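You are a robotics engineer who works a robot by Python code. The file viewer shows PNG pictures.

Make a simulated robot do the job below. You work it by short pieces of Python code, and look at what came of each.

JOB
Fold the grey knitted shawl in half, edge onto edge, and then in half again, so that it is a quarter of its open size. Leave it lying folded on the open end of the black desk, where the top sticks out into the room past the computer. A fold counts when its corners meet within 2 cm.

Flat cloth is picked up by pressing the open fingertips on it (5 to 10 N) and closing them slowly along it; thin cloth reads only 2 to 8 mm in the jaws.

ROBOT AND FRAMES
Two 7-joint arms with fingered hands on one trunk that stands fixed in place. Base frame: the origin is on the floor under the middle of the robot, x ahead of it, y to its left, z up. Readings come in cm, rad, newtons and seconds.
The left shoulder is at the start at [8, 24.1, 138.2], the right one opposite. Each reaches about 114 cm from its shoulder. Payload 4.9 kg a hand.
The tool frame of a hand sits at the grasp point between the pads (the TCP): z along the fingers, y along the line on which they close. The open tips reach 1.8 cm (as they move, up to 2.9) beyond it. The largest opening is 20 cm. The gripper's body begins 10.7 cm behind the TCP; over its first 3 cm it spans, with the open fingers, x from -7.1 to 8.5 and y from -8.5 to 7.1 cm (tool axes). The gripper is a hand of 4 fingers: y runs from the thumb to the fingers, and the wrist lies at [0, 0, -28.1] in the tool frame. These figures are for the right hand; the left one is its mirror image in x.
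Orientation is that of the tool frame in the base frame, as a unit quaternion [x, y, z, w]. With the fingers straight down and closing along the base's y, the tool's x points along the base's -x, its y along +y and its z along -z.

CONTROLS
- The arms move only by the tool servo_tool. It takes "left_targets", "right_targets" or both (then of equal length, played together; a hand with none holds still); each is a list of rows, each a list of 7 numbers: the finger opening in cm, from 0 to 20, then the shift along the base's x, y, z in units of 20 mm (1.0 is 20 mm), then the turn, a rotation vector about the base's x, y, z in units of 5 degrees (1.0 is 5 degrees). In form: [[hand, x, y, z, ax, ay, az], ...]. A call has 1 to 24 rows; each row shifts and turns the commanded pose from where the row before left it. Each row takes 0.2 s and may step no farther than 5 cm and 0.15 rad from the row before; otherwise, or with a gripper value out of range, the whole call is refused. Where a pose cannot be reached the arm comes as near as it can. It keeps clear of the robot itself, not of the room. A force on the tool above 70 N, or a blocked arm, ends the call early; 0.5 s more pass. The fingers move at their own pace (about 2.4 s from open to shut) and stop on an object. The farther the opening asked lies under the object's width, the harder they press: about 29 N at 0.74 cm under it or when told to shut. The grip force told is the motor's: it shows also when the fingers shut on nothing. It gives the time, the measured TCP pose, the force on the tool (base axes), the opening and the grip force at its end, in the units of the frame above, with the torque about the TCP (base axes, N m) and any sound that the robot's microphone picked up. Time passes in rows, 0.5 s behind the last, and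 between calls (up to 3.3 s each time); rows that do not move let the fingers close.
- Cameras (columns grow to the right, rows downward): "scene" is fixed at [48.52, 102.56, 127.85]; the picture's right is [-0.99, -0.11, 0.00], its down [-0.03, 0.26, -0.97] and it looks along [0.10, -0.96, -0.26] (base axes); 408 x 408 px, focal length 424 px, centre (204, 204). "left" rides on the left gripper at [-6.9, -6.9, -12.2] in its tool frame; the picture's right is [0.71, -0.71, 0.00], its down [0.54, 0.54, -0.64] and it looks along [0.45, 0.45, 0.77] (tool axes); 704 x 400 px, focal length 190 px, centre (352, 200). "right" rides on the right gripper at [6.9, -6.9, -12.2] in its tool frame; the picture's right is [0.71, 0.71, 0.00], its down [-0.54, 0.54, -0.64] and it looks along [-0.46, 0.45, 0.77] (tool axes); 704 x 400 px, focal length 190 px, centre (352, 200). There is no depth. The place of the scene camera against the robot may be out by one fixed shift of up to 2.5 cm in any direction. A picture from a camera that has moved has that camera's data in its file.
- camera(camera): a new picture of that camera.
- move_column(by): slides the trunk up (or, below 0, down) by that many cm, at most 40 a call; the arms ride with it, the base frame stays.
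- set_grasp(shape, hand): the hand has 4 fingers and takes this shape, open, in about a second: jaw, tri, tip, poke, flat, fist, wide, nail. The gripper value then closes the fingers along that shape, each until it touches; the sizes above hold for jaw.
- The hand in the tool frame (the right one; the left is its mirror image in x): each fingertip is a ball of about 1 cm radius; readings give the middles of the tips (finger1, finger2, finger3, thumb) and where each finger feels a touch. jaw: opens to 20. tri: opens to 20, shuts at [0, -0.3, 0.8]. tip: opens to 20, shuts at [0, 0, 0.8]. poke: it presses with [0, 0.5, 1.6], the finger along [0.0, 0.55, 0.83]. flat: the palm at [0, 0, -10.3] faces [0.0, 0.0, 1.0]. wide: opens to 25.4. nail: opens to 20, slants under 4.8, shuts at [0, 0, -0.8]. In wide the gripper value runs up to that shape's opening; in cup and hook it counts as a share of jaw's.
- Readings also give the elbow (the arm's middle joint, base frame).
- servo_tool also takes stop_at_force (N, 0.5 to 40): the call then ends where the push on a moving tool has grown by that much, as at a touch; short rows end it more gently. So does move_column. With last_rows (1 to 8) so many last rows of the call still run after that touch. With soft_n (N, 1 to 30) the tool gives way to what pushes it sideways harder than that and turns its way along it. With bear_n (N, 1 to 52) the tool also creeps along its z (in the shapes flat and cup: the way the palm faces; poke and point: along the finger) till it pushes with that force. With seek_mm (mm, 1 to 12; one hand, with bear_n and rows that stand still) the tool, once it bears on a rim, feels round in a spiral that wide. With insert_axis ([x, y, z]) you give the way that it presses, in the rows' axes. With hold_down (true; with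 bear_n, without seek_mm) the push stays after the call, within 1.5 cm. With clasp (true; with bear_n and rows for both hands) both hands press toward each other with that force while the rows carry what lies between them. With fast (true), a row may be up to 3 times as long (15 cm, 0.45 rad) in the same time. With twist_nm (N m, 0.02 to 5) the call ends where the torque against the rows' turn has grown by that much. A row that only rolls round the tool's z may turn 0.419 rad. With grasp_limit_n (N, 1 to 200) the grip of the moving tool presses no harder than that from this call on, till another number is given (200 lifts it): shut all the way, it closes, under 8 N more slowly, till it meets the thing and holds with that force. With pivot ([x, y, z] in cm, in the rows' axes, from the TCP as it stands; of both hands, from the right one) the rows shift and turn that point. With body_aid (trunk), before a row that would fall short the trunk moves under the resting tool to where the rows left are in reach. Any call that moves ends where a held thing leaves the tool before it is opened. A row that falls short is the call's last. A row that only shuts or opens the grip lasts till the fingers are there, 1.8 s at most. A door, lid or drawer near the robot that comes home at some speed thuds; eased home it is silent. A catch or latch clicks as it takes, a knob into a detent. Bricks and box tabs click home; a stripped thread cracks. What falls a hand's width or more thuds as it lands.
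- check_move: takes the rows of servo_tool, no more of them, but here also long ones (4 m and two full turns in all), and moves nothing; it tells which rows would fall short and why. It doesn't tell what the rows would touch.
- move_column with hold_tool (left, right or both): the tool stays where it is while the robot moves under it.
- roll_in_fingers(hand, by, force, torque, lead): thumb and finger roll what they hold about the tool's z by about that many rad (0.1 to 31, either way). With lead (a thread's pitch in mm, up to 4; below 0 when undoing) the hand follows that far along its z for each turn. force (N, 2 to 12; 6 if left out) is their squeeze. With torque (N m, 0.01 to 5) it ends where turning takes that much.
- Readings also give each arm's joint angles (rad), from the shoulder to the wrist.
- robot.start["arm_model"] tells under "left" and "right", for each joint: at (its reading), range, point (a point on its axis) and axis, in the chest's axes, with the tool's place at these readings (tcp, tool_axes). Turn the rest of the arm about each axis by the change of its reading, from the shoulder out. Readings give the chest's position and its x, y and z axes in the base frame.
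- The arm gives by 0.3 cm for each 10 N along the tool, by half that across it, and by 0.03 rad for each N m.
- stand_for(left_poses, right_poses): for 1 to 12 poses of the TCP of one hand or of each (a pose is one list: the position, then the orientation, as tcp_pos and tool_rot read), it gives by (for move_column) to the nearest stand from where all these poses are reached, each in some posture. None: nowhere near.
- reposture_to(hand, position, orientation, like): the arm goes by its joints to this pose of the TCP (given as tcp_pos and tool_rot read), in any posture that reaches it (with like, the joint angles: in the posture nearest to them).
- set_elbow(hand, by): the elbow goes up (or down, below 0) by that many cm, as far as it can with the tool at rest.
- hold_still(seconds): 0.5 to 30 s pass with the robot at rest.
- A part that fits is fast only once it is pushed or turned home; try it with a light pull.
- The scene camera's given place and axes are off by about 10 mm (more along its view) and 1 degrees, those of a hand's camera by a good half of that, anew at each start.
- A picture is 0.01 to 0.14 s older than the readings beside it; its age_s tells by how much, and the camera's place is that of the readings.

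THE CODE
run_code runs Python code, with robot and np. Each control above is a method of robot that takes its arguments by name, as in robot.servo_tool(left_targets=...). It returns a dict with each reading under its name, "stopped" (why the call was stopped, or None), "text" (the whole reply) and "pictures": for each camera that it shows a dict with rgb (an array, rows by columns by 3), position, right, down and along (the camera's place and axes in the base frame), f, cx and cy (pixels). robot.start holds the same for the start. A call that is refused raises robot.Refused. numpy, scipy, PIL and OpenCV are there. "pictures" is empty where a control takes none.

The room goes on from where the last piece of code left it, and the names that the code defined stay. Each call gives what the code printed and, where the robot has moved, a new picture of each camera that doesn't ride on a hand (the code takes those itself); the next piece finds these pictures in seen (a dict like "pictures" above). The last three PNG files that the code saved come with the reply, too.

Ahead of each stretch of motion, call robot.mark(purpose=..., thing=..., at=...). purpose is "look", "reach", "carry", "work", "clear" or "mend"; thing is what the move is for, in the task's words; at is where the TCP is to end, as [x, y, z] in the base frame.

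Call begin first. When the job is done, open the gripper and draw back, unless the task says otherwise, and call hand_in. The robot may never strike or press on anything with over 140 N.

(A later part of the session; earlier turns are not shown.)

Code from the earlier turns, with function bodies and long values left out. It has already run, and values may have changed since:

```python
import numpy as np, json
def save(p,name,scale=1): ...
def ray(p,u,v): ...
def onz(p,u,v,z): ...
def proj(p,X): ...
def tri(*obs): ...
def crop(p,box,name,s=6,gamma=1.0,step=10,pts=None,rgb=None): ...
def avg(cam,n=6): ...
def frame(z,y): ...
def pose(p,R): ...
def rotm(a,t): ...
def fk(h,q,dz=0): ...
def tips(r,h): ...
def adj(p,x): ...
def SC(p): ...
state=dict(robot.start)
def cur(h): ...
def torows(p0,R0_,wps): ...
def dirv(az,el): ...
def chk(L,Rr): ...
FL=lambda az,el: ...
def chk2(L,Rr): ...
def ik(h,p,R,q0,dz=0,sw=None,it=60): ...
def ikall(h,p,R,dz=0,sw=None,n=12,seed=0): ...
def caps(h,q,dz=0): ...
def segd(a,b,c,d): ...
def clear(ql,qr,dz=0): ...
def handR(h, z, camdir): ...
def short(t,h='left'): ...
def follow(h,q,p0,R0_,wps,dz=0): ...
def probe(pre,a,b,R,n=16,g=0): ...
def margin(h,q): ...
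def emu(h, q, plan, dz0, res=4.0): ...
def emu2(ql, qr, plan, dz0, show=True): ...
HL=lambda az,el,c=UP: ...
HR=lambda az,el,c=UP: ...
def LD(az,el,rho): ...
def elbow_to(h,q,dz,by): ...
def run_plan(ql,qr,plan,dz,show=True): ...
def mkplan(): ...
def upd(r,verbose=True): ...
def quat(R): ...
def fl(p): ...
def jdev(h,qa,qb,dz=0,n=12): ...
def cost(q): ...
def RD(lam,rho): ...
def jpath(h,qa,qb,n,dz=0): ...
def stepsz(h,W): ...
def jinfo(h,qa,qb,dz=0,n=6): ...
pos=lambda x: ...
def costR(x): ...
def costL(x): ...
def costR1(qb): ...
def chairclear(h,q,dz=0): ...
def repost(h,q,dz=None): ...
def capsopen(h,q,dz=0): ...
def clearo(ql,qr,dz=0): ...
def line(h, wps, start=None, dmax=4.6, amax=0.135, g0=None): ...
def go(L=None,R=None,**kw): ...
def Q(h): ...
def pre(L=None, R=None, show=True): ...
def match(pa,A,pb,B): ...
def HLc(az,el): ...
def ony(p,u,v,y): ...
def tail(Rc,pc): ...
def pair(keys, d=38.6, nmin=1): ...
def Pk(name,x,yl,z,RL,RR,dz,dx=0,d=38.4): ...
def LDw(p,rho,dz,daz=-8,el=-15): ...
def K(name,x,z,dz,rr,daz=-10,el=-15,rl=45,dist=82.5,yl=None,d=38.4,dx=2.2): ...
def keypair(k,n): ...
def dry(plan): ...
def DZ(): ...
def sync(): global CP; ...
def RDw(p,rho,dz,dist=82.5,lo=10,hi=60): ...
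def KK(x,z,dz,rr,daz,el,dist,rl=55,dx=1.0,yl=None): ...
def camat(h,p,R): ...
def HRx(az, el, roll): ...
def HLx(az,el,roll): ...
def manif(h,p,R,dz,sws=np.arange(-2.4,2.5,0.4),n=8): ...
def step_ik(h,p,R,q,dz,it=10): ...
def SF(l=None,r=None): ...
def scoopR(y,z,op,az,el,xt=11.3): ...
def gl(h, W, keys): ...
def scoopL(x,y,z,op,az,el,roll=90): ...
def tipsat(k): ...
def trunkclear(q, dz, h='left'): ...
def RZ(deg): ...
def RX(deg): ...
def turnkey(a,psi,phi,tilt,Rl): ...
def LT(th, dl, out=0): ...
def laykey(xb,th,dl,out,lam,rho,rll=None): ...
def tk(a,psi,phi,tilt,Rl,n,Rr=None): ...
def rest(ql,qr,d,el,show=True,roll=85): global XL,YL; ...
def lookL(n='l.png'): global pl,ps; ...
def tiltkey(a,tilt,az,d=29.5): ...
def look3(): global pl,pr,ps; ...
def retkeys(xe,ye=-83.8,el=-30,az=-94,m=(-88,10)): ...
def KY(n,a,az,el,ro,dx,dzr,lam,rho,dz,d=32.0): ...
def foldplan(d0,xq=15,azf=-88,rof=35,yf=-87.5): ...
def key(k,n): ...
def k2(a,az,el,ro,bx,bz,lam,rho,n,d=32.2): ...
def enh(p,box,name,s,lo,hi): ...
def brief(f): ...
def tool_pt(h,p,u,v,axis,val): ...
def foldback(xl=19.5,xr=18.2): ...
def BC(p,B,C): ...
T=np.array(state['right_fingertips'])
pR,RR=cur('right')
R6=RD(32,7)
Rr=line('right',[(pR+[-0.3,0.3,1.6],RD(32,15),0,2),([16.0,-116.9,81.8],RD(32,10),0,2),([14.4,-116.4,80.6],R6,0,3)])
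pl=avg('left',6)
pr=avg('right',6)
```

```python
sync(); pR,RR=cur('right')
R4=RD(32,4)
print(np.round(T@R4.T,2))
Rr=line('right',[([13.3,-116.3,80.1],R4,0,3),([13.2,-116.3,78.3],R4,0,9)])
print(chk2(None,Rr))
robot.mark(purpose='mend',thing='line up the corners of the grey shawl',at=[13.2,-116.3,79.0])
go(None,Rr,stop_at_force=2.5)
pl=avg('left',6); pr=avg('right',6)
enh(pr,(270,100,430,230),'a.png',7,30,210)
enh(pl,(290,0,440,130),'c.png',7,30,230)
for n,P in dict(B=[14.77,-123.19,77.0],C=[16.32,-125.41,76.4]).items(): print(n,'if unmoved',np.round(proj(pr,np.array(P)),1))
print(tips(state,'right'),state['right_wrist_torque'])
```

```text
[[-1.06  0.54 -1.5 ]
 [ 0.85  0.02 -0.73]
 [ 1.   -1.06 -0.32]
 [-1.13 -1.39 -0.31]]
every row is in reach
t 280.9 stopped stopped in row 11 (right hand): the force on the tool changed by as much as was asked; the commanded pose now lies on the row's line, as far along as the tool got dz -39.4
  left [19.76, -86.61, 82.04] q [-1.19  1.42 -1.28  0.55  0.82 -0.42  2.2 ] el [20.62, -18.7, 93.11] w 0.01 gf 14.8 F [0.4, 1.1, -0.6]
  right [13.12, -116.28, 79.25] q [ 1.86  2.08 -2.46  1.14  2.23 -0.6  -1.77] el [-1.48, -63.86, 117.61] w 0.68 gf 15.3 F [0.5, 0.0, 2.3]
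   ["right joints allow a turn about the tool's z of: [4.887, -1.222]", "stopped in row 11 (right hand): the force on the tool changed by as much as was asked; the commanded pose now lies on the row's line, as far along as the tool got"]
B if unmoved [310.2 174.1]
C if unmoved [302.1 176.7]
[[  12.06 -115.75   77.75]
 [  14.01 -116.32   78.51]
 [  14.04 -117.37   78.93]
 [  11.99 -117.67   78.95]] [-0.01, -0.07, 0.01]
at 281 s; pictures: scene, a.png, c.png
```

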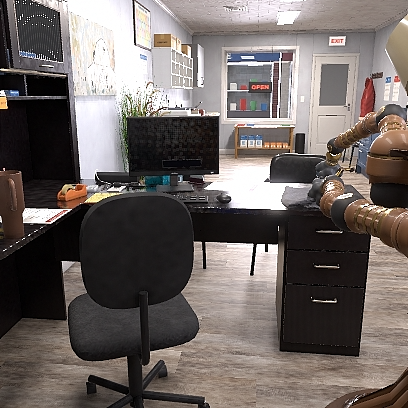

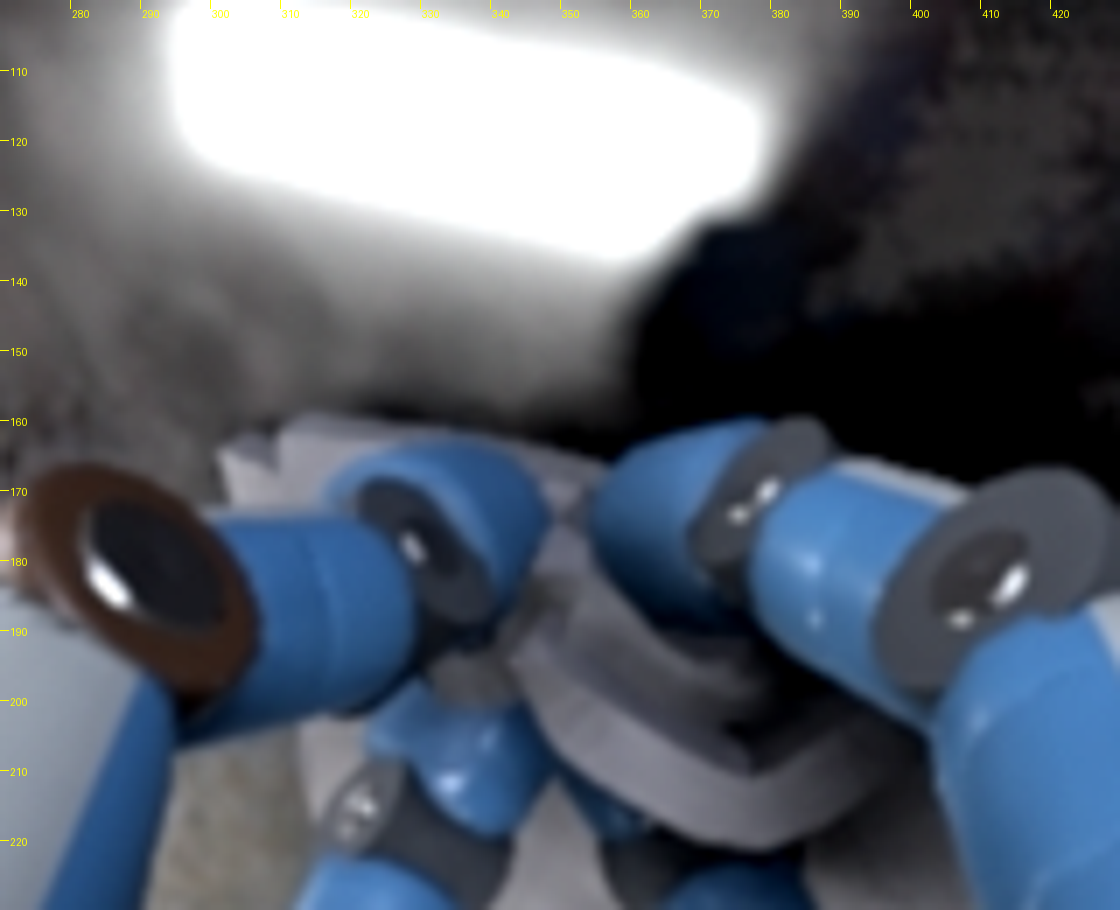

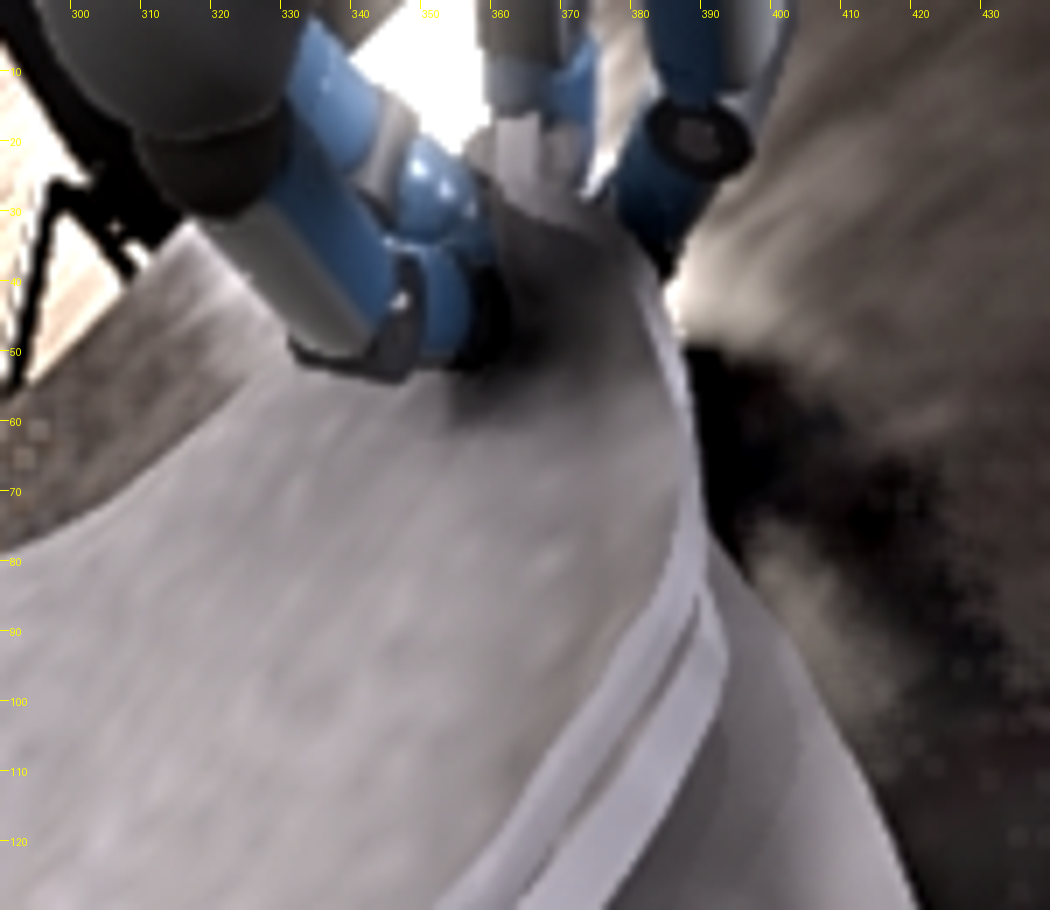

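```python
sync(); d0=DZ()
def revplan(up=29,xb=32):
    dA=d0+up; dB=dA-15; dC=-39.6
    return [KY('s0',[21,-86.3,84.5],-87,-21,30,-3,0,32,5,d0,d=31),
    KY('s1',[xb,-85.2,92],-81,-21,5,0,2.5,33,0,d0),
    KY('up',[xb,-85.2,92+up],-81,-21,5,0,2.5,33,0,dA),
    KY('t',[xb-3,-85.5,117],-84,-22,8,0,3,32,0,dA),
    KY('l1',[xb-8,-85.7,112.5],-89,-23,10,0,3,31,0,dA),
    KY('l2',[xb-13,-85.7,108],-95,-23,10,0,3,30,0,dA),
    KY('cc',[xb-13,-85.7,108],-95,-23,10,0,3,30,0,dB),
    KY('l3',[xb-19,-85.3,102],-103,-22,8,0,2.5,31,-5,dB),
    KY('l4',[xb-23,-84.8,96.5],-109,-21,5,0,2,32,-10,dB),
    KY('cc',[xb-23,-84.8,96.5],-109,-21,5,0,2,32,-10,dC),
    KY('f1',[xb-18,-85.6,92.5],-101,-20,-3,0,1,33,-12,dC),
    KY('f2',[xb-11,-86.2,88.5],-94,-20,-12,0,0.5,34,-20,dC),
    KY('f3',[xb-6.5,-86.2,84],-89,-20,-20,0,0,35,-28,dC),
    KY('f4',[xb-4,-86,81],-87,-20,-25,0,-0.5,36,-32,dC)]
run_plan(Q('left'),Q('right'),revplan(),d0)
```

```text
s0      L [-1.2  1.4 -1.2  0.6  0.8 -0.5  2.3] e0.0 (0.54, 4) [ 22. -19.  93.] | R [ 1.8  2.1 -2.4  1.   2.3 -0.7 -1.8] e0.0 (0.04, 1) [  2. -64. 118.] 1.6 ('fo', 'sh')
s1      L [-1.1  1.5 -1.1  0.5  0.8 -0.5  2.6] e0.0 (0.45, 7) [ 24. -18.  97.] | R [ 1.5  2.1 -2.5  0.7  2.2 -1.  -1.7] e0.0 (0.05, 2) [ 14. -65. 117.] 2.6 ('fo', 'sh')
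up      L [-1.1  1.5 -1.1  0.5  0.8 -0.5  2.6] e0.0 (0.45, 7) [ 24. -18. 126.] | R [ 1.5  2.1 -2.5  0.7  2.2 -1.  -1.7] e0.0 (0.07, 2) [ 14. -65. 146.] 3.6 ('up', 'sh')
t       L [-1.1  1.5 -1.1  0.5  0.9 -0.5  2.5] e0.0 (0.48, 4) [ 24. -18. 124.] | R [ 1.6  2.1 -2.5  0.8  2.2 -1.  -1.7] e0.1 (0.07, 2) [ 11. -65. 146.] 3.5 ('up', 'sh')
l1      L [-1.2  1.4 -1.1  0.5  0.9 -0.5  2.4] e0.0 (0.5, 4) [ 23. -18. 122.] | R [ 1.6  2.1 -2.5  0.9  2.2 -0.9 -1.8] e0.0 (0.08, 2) [  8. -65. 146.] 3.1 ('fo', 'sh')
l2      L [-1.2  1.4 -1.1  0.5  1.1 -0.4  2.2] e0.0 (0.51, 4) [ 21. -18. 119.] | R [ 1.7  2.  -2.5  1.   2.2 -0.8 -1.8] e0.0 (0.1, 3) [  5. -66. 145.] 3.0 ('fo', 'sh')
cc      L [-1.2  1.5 -1.1  0.6  1.1 -0.6  2.2] e0.0 (0.52, 4) [ 22. -19. 112.] | R [ 1.7  2.1 -2.4  0.7  2.3 -1.1 -1.9] e0.0 (0.04, 2) [  6. -64. 133.] 1.1 ('fo', 'sh')
l3      L [-1.2  1.4 -1.   0.6  1.2 -0.6  2.1] e0.0 (0.56, 4) [ 22. -19. 107.] | R [ 1.8  2.1 -2.4  0.9  2.2 -0.9 -1.9] e0.0 (0.03, 2) [  2. -64. 133.] 1.2 ('fo', 'sh')
l4      L [-1.2  1.3 -1.   0.6  1.3 -0.5  1.9] e0.0 (0.59, 4) [ 20. -19. 104.] | R [ 1.8  2.1 -2.5  1.1  2.1 -0.8 -1.8] e0.0 (0.03, 2) [  1. -64. 133.] 1.4 ('fo', 'sh')
cc      L [-1.2  1.5 -1.   0.6  1.3 -0.7  2. ] e0.0 (0.55, 4) [ 20. -20.  98.] | R [ 1.8  2.1 -2.2  0.8  2.  -1.1 -1.9] e0.7 (0.03, 2) [  1. -63. 120.] -0.8 ('fo', 'sh')
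f1      L [-1.2  1.5 -1.   0.6  1.1 -0.6  2.4] e0.0 (0.59, 4) [ 22. -19.  95.] | R [ 1.8  2.1 -2.3  0.9  1.9 -1.  -1.8] e0.0 (0.03, 2) [  3. -64. 118.] 0.3 ('fo', 'sh')
f2      L [-1.2  1.4 -1.   0.6  1.  -0.5  2.6] e0.0 (0.42, 7) [ 23. -19.  94.] | R [ 1.6  2.  -2.4  0.8  1.8 -1.1 -1.7] e0.0 (0.07, 2) [ 10. -66. 115.] 1.7 ('fo', 'sh')
f3      L [-1.2  1.4 -1.   0.5  0.9 -0.4  2.8] e0.0 (0.2, 7) [ 22. -18.  92.] | R [ 1.5  1.9 -2.5  0.8  1.7 -1.1 -1.6] e0.0 (0.11, 3) [ 16. -67. 111.] 3.0 ('fo', 'sh')
f4      L [-1.2  1.4 -1.   0.5  0.9 -0.4  2.9] e0.0 (0.13, 7) [ 22. -18.  91.] | R [ 1.4  1.9 -2.5  0.7  1.6 -1.1 -1.6] e0.0 (0.06, 3) [ 19. -67. 108.] 3.4 ('up', 'sh')
at 281 s; pictures: none, as the robot has not moved
```

```python
sync(); pL,RL=cur('left'); pR,RR=cur('right')
L=line('left',[([20.5,-86.4,84.0],HLx(-87,-21,31),0,3),([25.5,-86.0,88.5],HLx(-84,-21,19),0,4),([32,-85.2,92.5],HLx(-81,-21,5),0,4)])
Rr=line('right',[([15.5,-116.8,84.0],RD(32,3),0,3),([23.5,-117.5,90.0],RD(32,1),0,4),([32,-117.1,95],RD(33,0),0,4)])
print([round(np.linalg.norm(a[0]-b[0]),1) for a,b in zip(L,Rr)])
pre(L,Rr)
```

```text
[np.float64(30.6), np.float64(30.7), np.float64(30.8), np.float64(31.0), np.float64(31.2), np.float64(31.4), np.float64(31.6), np.float64(31.7), np.float64(31.8), np.float64(31.9), np.float64(32.0)]
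left 11 [-1.13  1.52 -1.1   0.49  0.85 -0.55  2.56] e0.05 (0.45, 7) [ 24. -18.  97.]
right 11 [ 1.49  2.1  -2.48  0.71  2.26 -1.01 -1.75] e0.05 (0.03, 1) [ 14. -64. 118.]
clear (np.float64(1.3), 'fo', 'sh') | every row is in reach
at 281 s; pictures: scene
```

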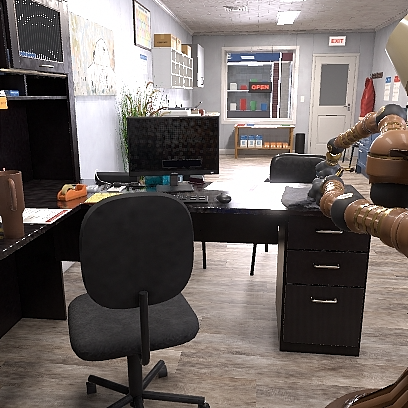

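```python
robot.mark(purpose='mend',thing='lift the grey shawl to lay it anew',at=[32,-85.2,120])
go(L,Rr)
r=robot.move_column(by=27.5); upd(r); sync()
pl=avg('left',8); pr=avg('right',8); ps=SC(avg('scene',4))
save(pl,'l.png',2); save(pr,'r.png',2); crop(ps,(240,70,360,225),'s.png',s=6)
```

```text
t 283.6 stopped None dz -39.2
  left [31.95, -85.05, 92.59] q [-1.11  1.5  -1.08  0.55  0.78 -0.57  2.6 ] el [24.57, -17.62, 97.39] w 0.01 gf 14.8 F [0.1, -1.4, 0.2]
  right [31.7, -117.17, 94.66] q [ 1.61  1.99 -2.02  0.74  1.82 -1.14 -1.66] el [10.43, -65.66, 115.45] w 0.67 gf 15.3 F [-0.5, 1.0, -0.5]
   ["left joints allow a turn about the tool's z of: [5.76, -0.524]", "right joints allow a turn about the tool's z of: [4.712, -1.222]"]
t 287.4 stopped None dz -11.9
  left [31.99, -85.09, 120.11] q [-1.1   1.5  -1.1   0.55  0.81 -0.57  2.61] el [25.0, -17.5, 125.05] w 0.01 gf 15.0 F [0.6, -2.1, -0.6]
  right [31.89, -117.14, 122.24] q [ 1.6   2.   -2.04  0.75  1.85 -1.13 -1.66] el [10.38, -65.86, 143.07] w 0.67 gf 14.8 F [0.9, 1.0, -0.8]
at 288 s; pictures: scene, l.png, r.png, s.png
```

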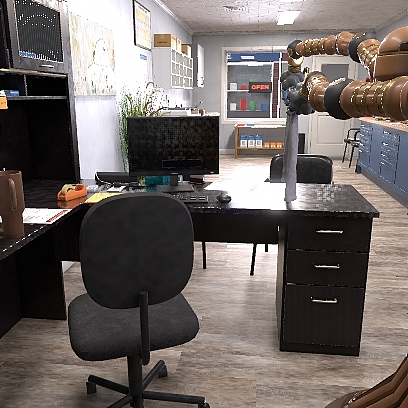

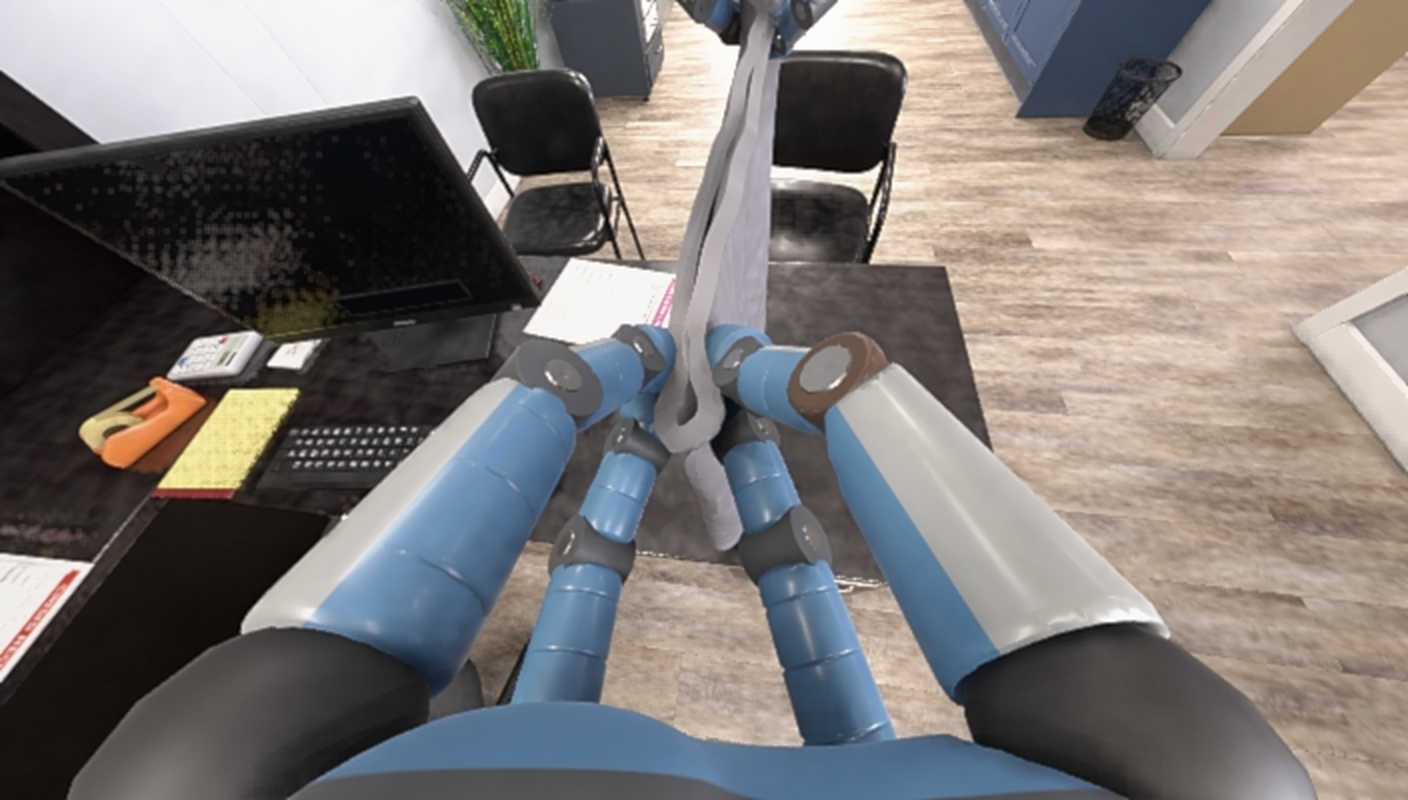

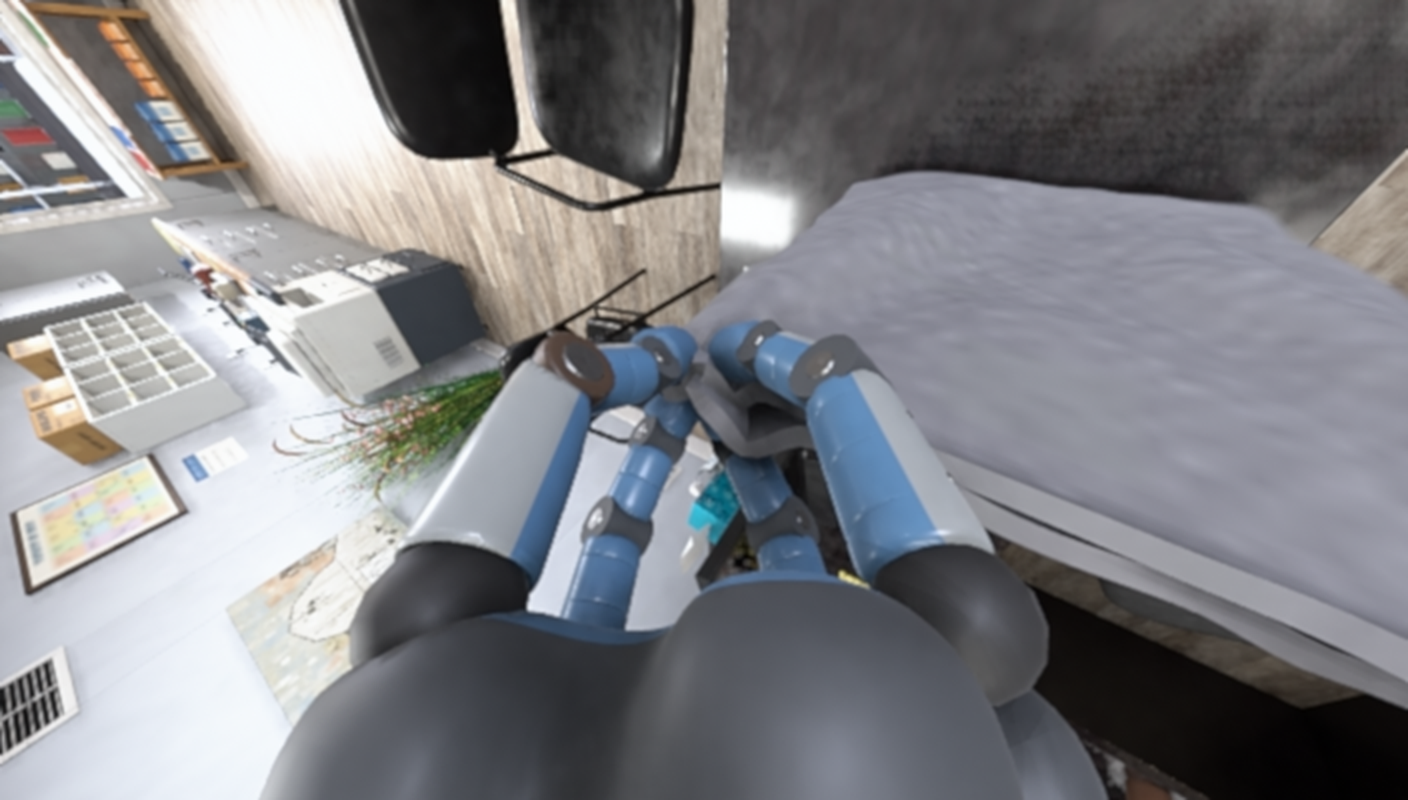

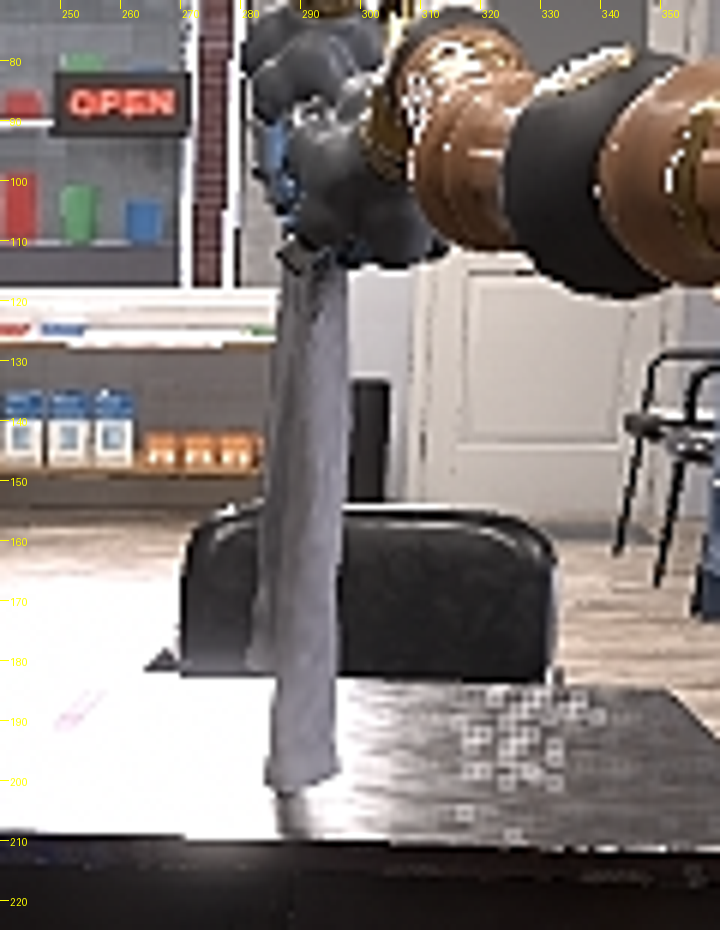

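```python
pr=avg('right',14)
enh(pr,(340,70,500,180),'a.png',8,60,190)
enh(pr,(560,80,704,170),'b.png',8,60,190)
def onx(p,u,v,x):
    o=np.array(p['position']); d=ray(p,u,v); return o+d*(x-o[0])/d[0]
print(pr['position'])
for u in [(427,92),(460,86),(550,96),(630,105)]:
    print(u,[np.round(onz(pr,*u,z),1).tolist() for z in (79,80.5)])
for u in [(284,200),(296,199),(281,181)]:
    print(u,np.round(ony(ps,*u,-84.5),1),np.round(ony(ps,*u,-123),1))
```

```text
[  22.04 -110.53  132.53]
(427, 92) [[31.8, -123.4, 79.0], [31.5, -123.0, 80.5]]
(460, 86) [[29.9, -116.6, 79.0], [29.7, -116.4, 80.5]]
(550, 96) [[30.3, -100.8, 79.0], [30.0, -101.1, 80.5]]
(630, 105) [[30.5, -90.3, 79.0], [30.3, -90.9, 80.5]]
(284, 200) [ 35.7 -84.5  79.8] [  33.1 -123.    70.2]
(296, 199) [ 30.4 -84.5  80.4] [  26.8 -123.    70.9]
(281, 181) [ 37.3 -84.5  88.5] [  35.1 -123.    80.7]
at 289 s; pictures: a.png, b.png
```

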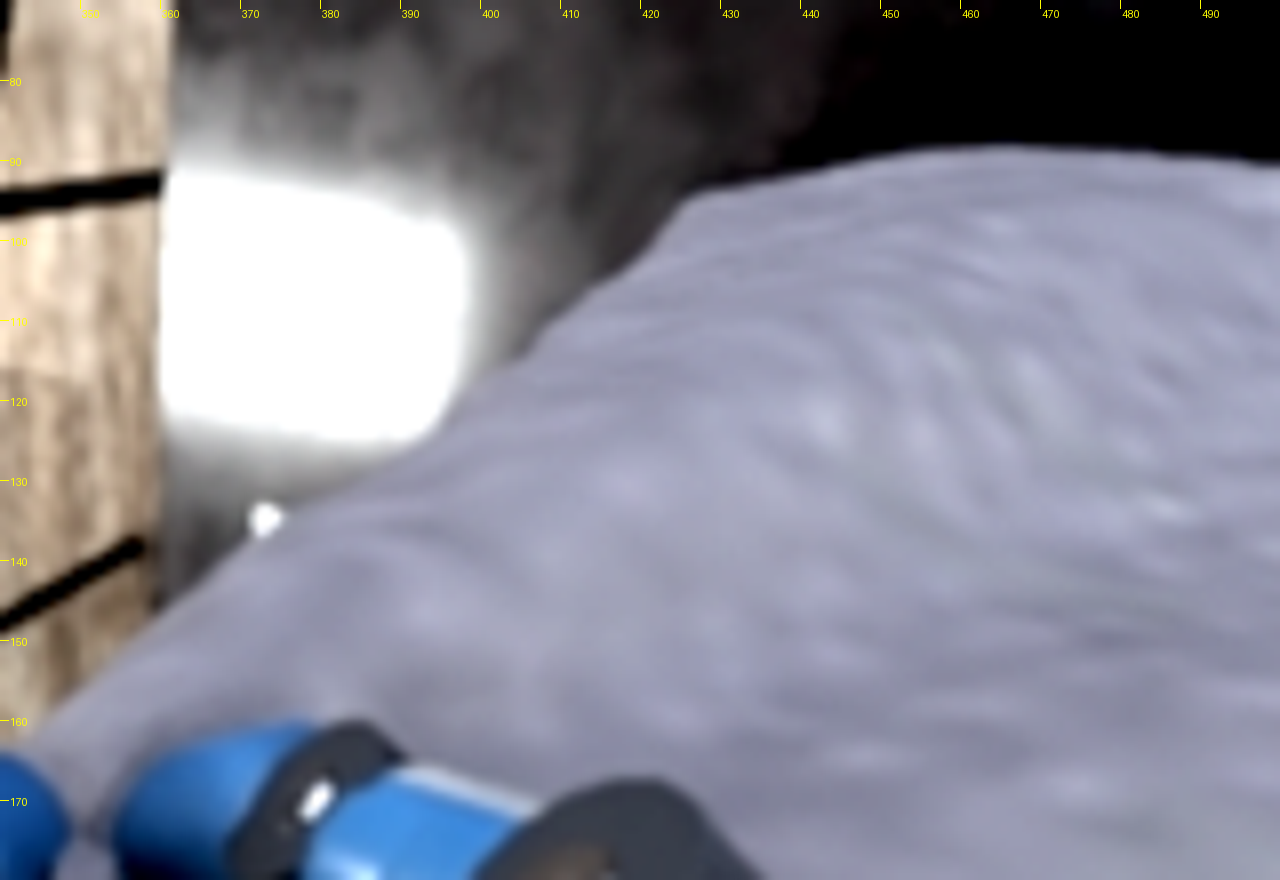

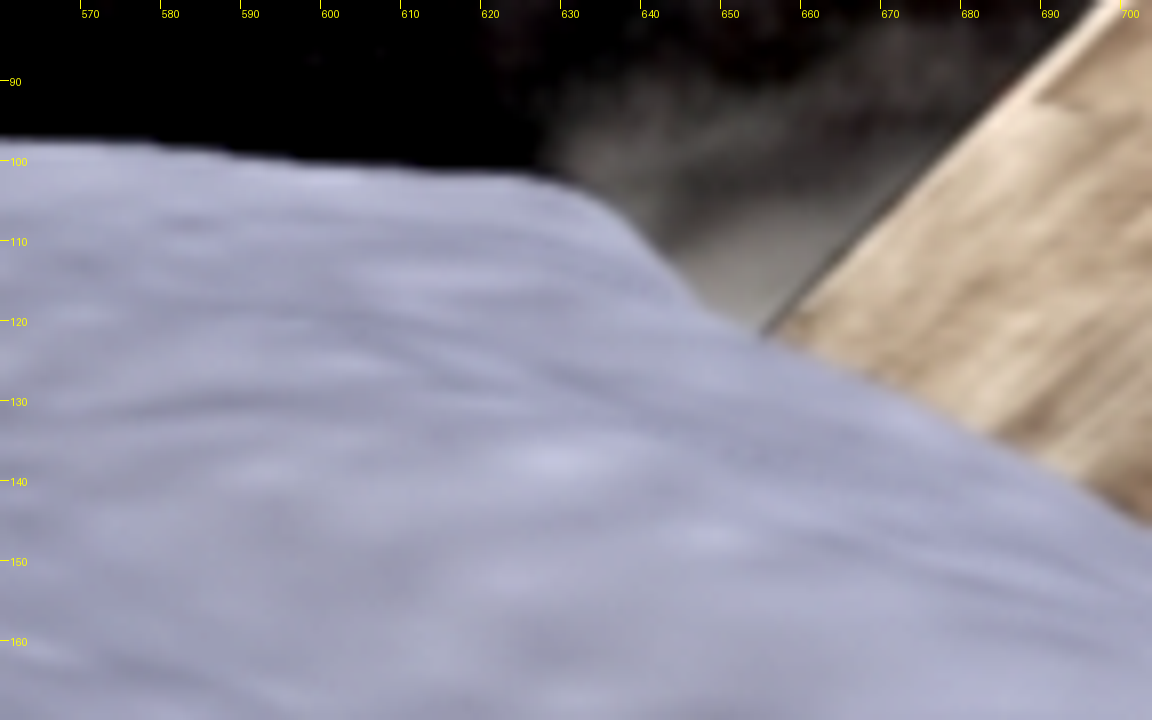

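```python
sync()
print('Q',onz(pl,362,274,79.5))
L,Rr=pair([k2([28.5,-85.4,116.5],-84,-22,7,28.5,118.9,32,0,3,d=32.1),
           k2([23.5,-85.6,113.8],-89,-22,9,23.5,116.2,31,0,4,d=32.1),
           k2([18,-85.6,109.5],-96,-22,10,18,112,30,0,5,d=32.1),
           k2([15,-85.5,106.5],-100,-22,10,15,109,30,-2,3,d=32.1)],d=32.1)
print(len(L)); pre(L,Rr)
for a,b in zip(L,Rr): print(np.round(a[0],1),np.round(b[0],1),round(np.linalg.norm(a[0]-b[0]),2))
```

```text
Q [ 32.65 -84.14  79.5 ]
15
left 15 [-1.17  1.33 -1.12  0.62  1.12 -0.44  2.13] e0.04 (0.41, 7) [ 22. -18. 117.]
right 15 [ 1.84  2.   -2.28  1.    2.   -0.86 -1.74] e0.05 (0.03, 1) [  0. -66. 142.]
clear (np.float64(3.5), 'fo', 'sh') | every row is in reach
[ 30.9 -85.2 118.7] [  30.8 -117.2  121. ] 32.12
[ 29.7 -85.3 117.5] [  29.7 -117.3  119.9] 32.11
[ 28.5 -85.4 116.5] [  28.5 -117.4  118.9] 32.11
[ 27.3 -85.5 115.7] [  27.3 -117.5  118.1] 32.1
[ 26.  -85.5 115.1] [  26.  -117.5  117.5] 32.1
[ 24.7 -85.6 114.5] [  24.7 -117.6  116.9] 32.1
[ 23.5 -85.6 113.8] [  23.5 -117.6  116.2] 32.1
[ 22.3 -85.6 113. ] [  22.3 -117.6  115.4] 32.1
[ 21.2 -85.6 112.2] [  21.2 -117.6  114.6] 32.1
[ 20.1 -85.6 111.3] [  20.1 -117.6  113.8] 32.1
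[ 19.1 -85.6 110.4] [  19.1 -117.6  112.9] 32.1
[ 18.  -85.6 109.5] [  18.  -117.6  112. ] 32.1
[ 17.  -85.6 108.5] [  17.  -117.6  111. ] 32.1
[ 16.  -85.5 107.5] [  16.  -117.5  110. ] 32.1
[ 15.  -85.5 106.5] [  15.  -117.5  109. ] 32.1
at 289 s; pictures: scene
```

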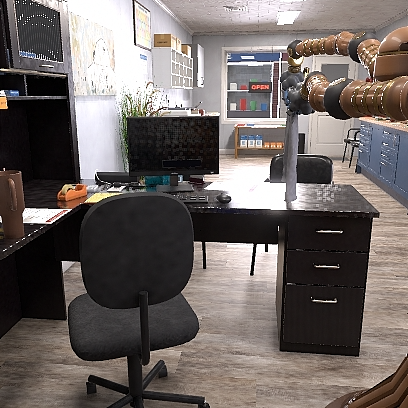

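```python
L,Rr=pair([k2([30.8,-85.35,116.7],-82,-22,6,30.8,119.1,32,0,3,d=32.1),
           k2([25.5,-85.6,114.2],-87,-22,9,25.5,116.6,31,0,4,d=32.1),
           k2([20,-85.7,109.8],-94,-22,10,20,112.3,30,0,5,d=32.1),
           k2([17,-85.6,106.8],-98,-22,10,17,109.3,30,-2,3,d=32.1)],d=32.1)
print(chk2(L,Rr))
robot.mark(purpose='work',thing='second fold of the grey shawl',at=[17,-85.6,106.8])
go(L,Rr)
pl=avg('left',10); pr=avg('right',8); ps=SC(avg('scene',4))
save(pl,'l.png',2); save(pr,'r.png',2); crop(ps,(260,110,380,225),'s.png',s=7)
```

```text
every row is in reach
t 293.6 stopped None dz -12.0
  left [17.01, -85.53, 106.85] q [-1.16  1.34 -1.12  0.62  1.07 -0.43  2.17] el [22.1, -17.35, 117.56] w 0.01 gf 15.1 F [0.1, -1.4, -0.3]
  right [16.95, -117.49, 109.31] q [ 1.87  1.92 -2.07  1.    1.78 -0.96 -1.67] el [-1.01, -65.86, 139.99] w 0.67 gf 14.9 F [0.1, 1.3, -0.6]
   ["left joints allow a turn about the tool's z of: [5.236, -1.047]", "right joints allow a turn about the tool's z of: [4.712, -1.222]"]
at 294 s; pictures: scene, l.png, r.png, s.png
```

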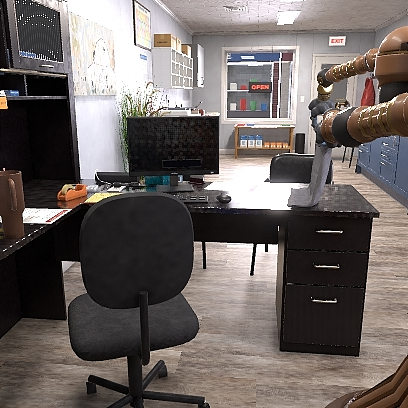

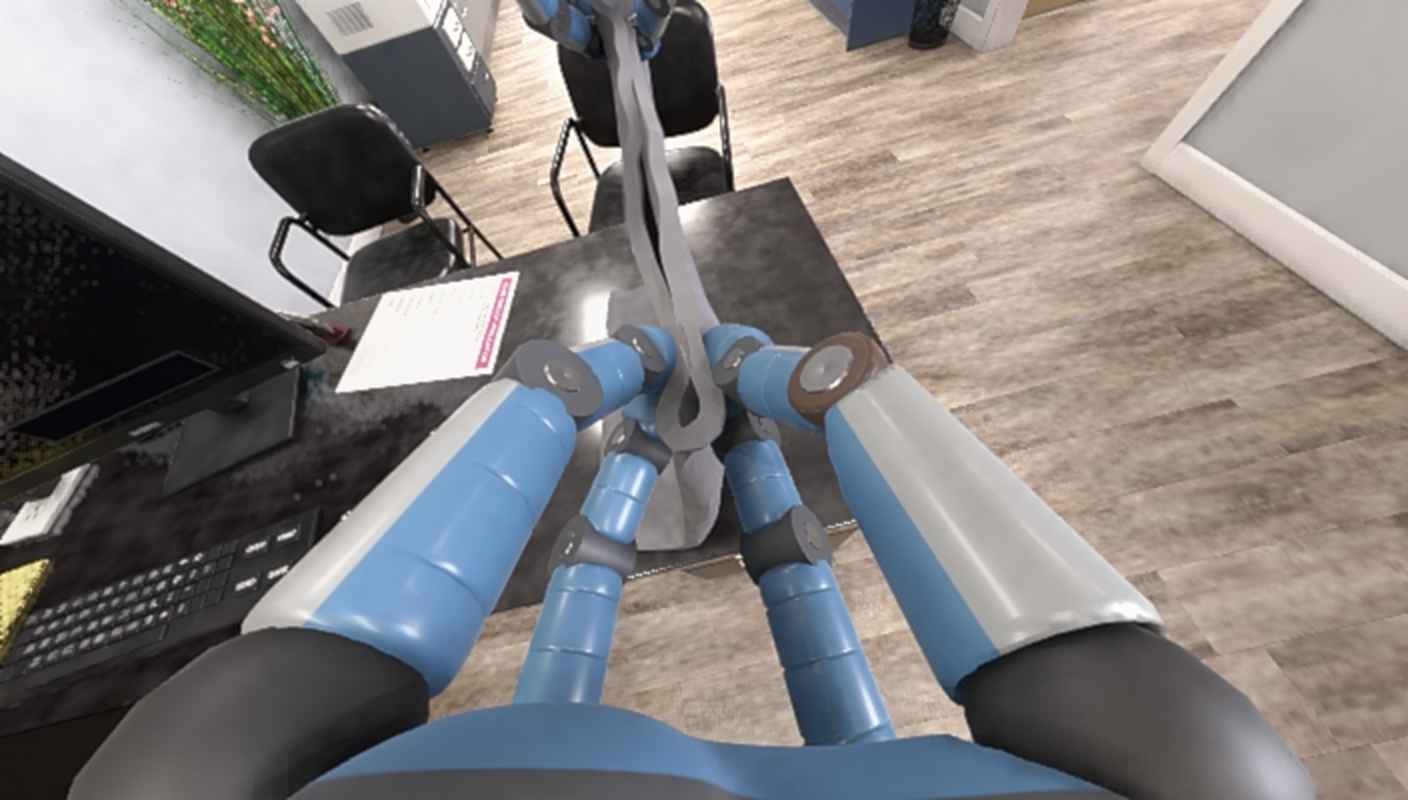

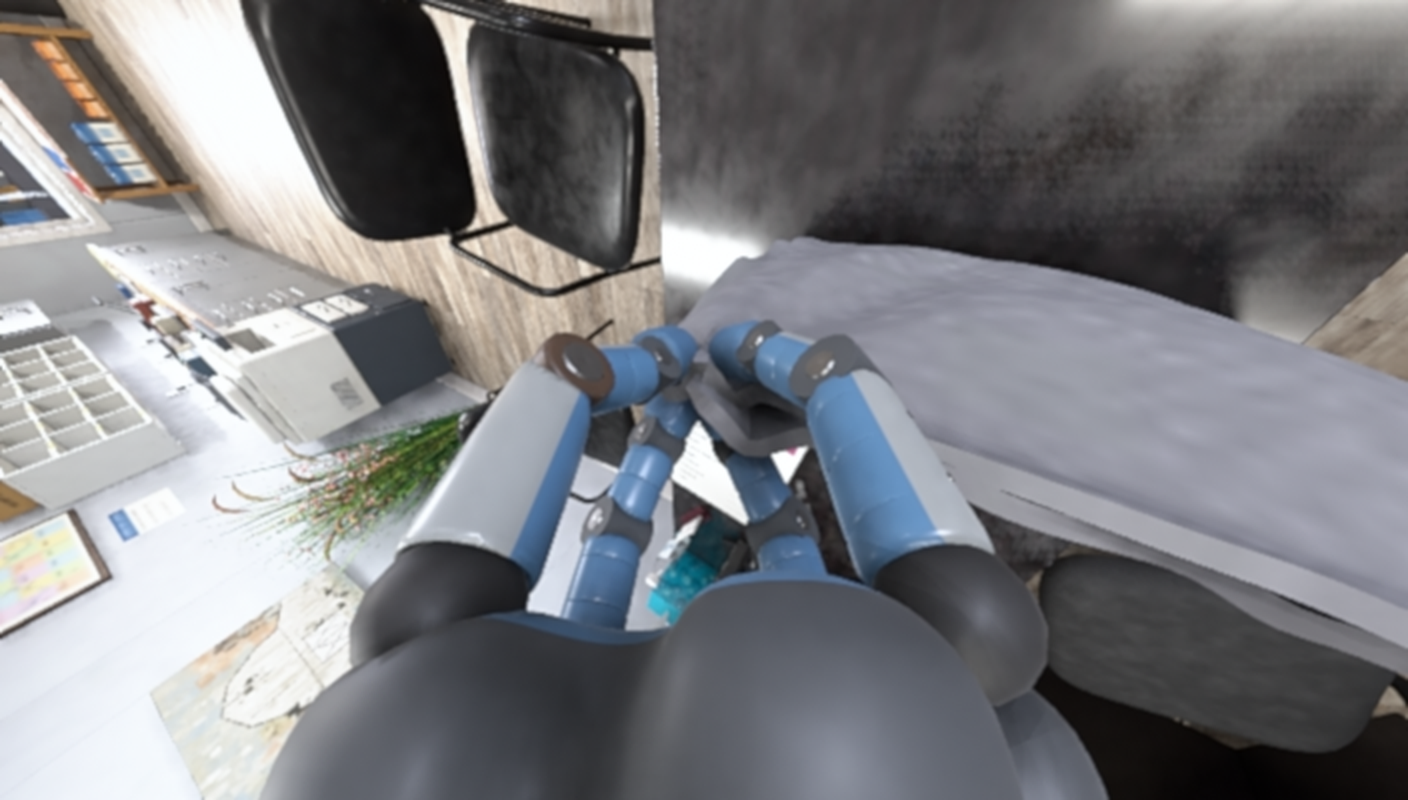

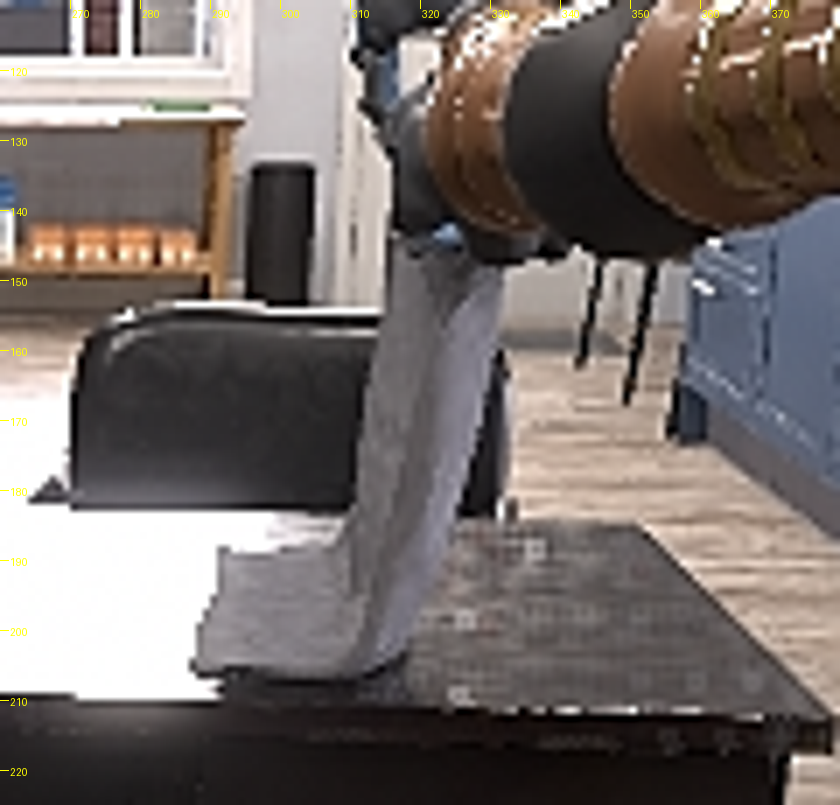

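```python
pl=avg('left',20)
enh(pl,(290,130,345,175),'a.png',20,60,220)
enh(pl,(285,200,385,300),'b.png',9,40,230)
enh(pr,(330,100,430,180),'c.png',11,50,220)
print(pl['position'])
```

```text
[ 16.39 -77.62 120.08]
at 294 s; pictures: a.png, b.png, c.png
```

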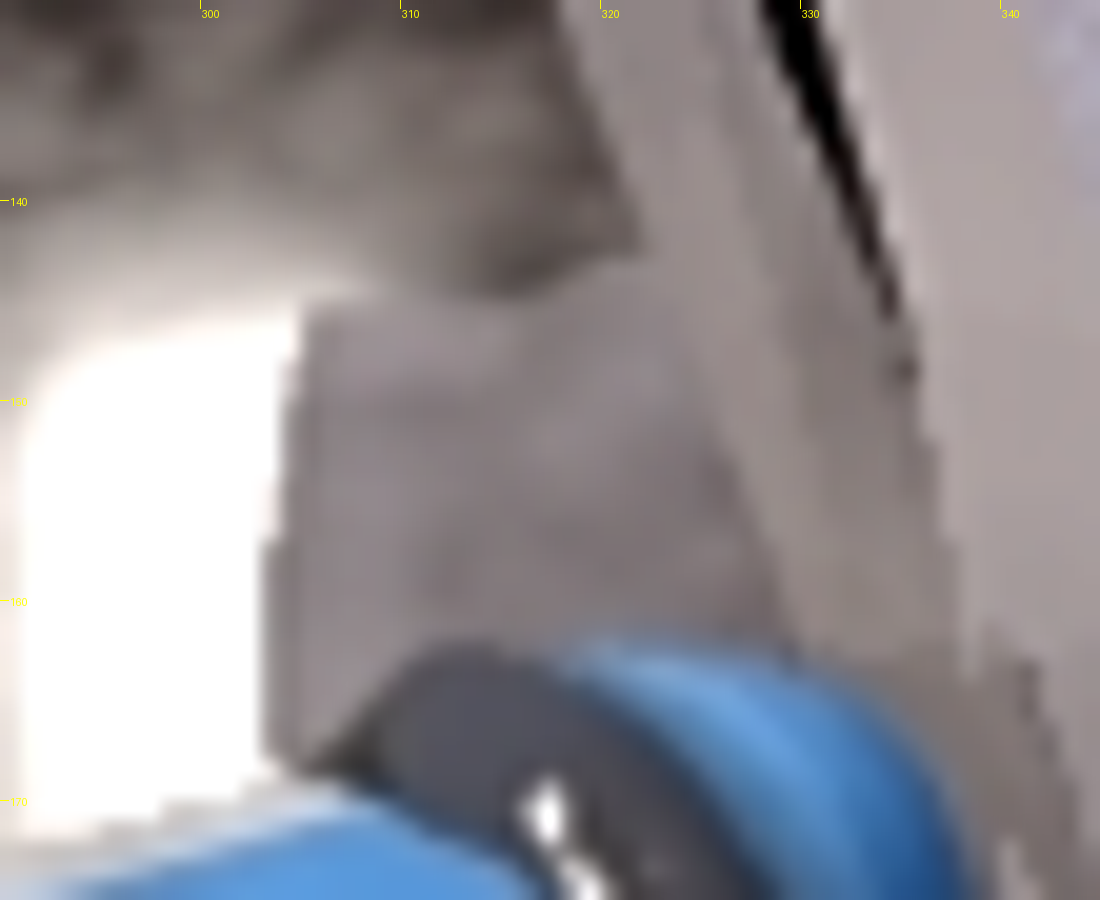

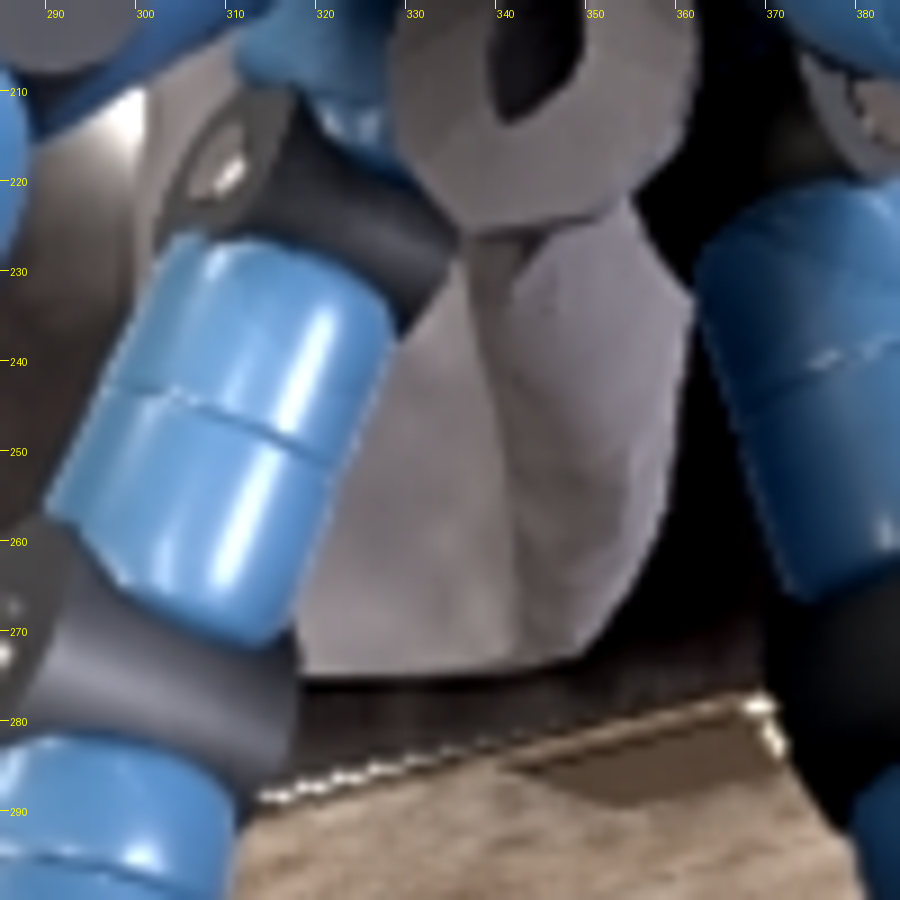

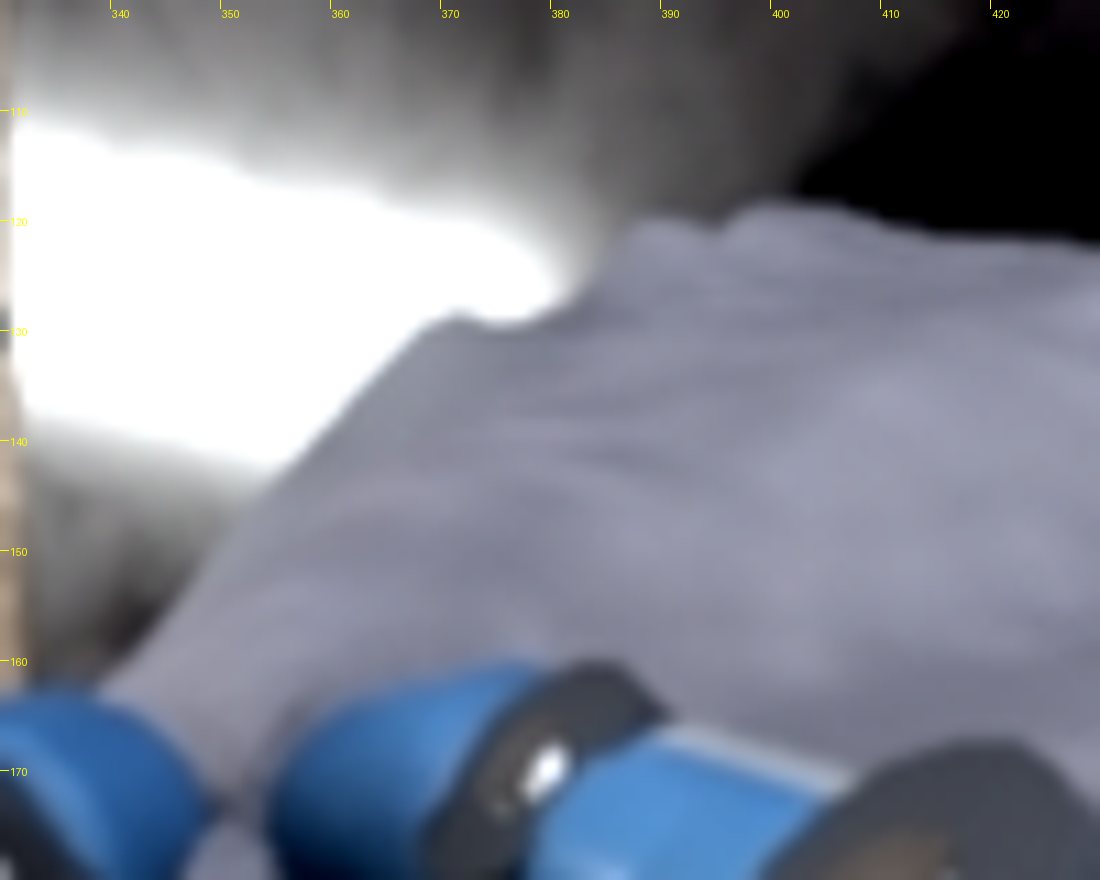

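```python
for n,u,z in [('corner',(305,145.2),76.9),('hem',(315,145),76.9),('hem',(321,143),77.2),('edge',(303.3,160),76.6),('edge',(300,222),76.6),('ridge',(319,275),76.6),('ridge',(335,274.5),76.6),('ridge',(348,273),77),('desk',(315,288.5),75.6),('desk',(345,281),75.6)]:
    print(n,np.round(onz(pl,*u,z),2))
for u in [(385,122),(389,119.7),(399,118),(371,128),(360,138)]:
    print(u,[np.round(onz(pr,*u,z),1).tolist() for z in (76.2,78,82)])
ps=SC(avg('scene',10))
enh(ps,(280,175,330,215),'c.png',20,30,240)
for u in [(291,188),(287,205),(291,207)]: print(u,np.round(onz(ps,*u,76.8),1))
```

```text
corner [  29.47 -125.46   76.9 ]
hem [  26.22 -124.33   76.9 ]
hem [  24.14 -124.14   77.2 ]
edge [  30.63 -119.74   76.6 ]
edge [ 33.17 -99.22  76.6 ]
ridge [ 29.72 -85.27  76.6 ]
ridge [ 26.13 -84.57  76.6 ]
ridge [ 23.17 -84.17  77.  ]
desk [ 31.27 -82.86  75.6 ]
desk [ 24.36 -82.91  75.6 ]
(385, 122) [[20.7, -127.7, 76.2], [20.1, -127.0, 78.0], [18.9, -125.6, 82.0]]
(389, 119.7) [[20.0, -126.8, 76.2], [19.5, -126.2, 78.0], [18.4, -124.8, 82.0]]
(399, 118) [[19.3, -124.5, 76.2], [18.8, -124.0, 78.0], [17.7, -122.8, 82.0]]
(371, 128) [[22.7, -131.1, 76.2], [22.0, -130.3, 78.0], [20.7, -128.6, 82.0]]
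(360, 138) [[25.8, -134.1, 76.2], [25.0, -133.1, 78.0], [23.4, -131.1, 82.0]]
(291, 188) [  29.6 -123.7   76.8]
(287, 205) [ 34.1 -87.2  76.8]
(291, 207) [ 32.5 -83.8  76.8]
at 294 s; pictures: c.png
```

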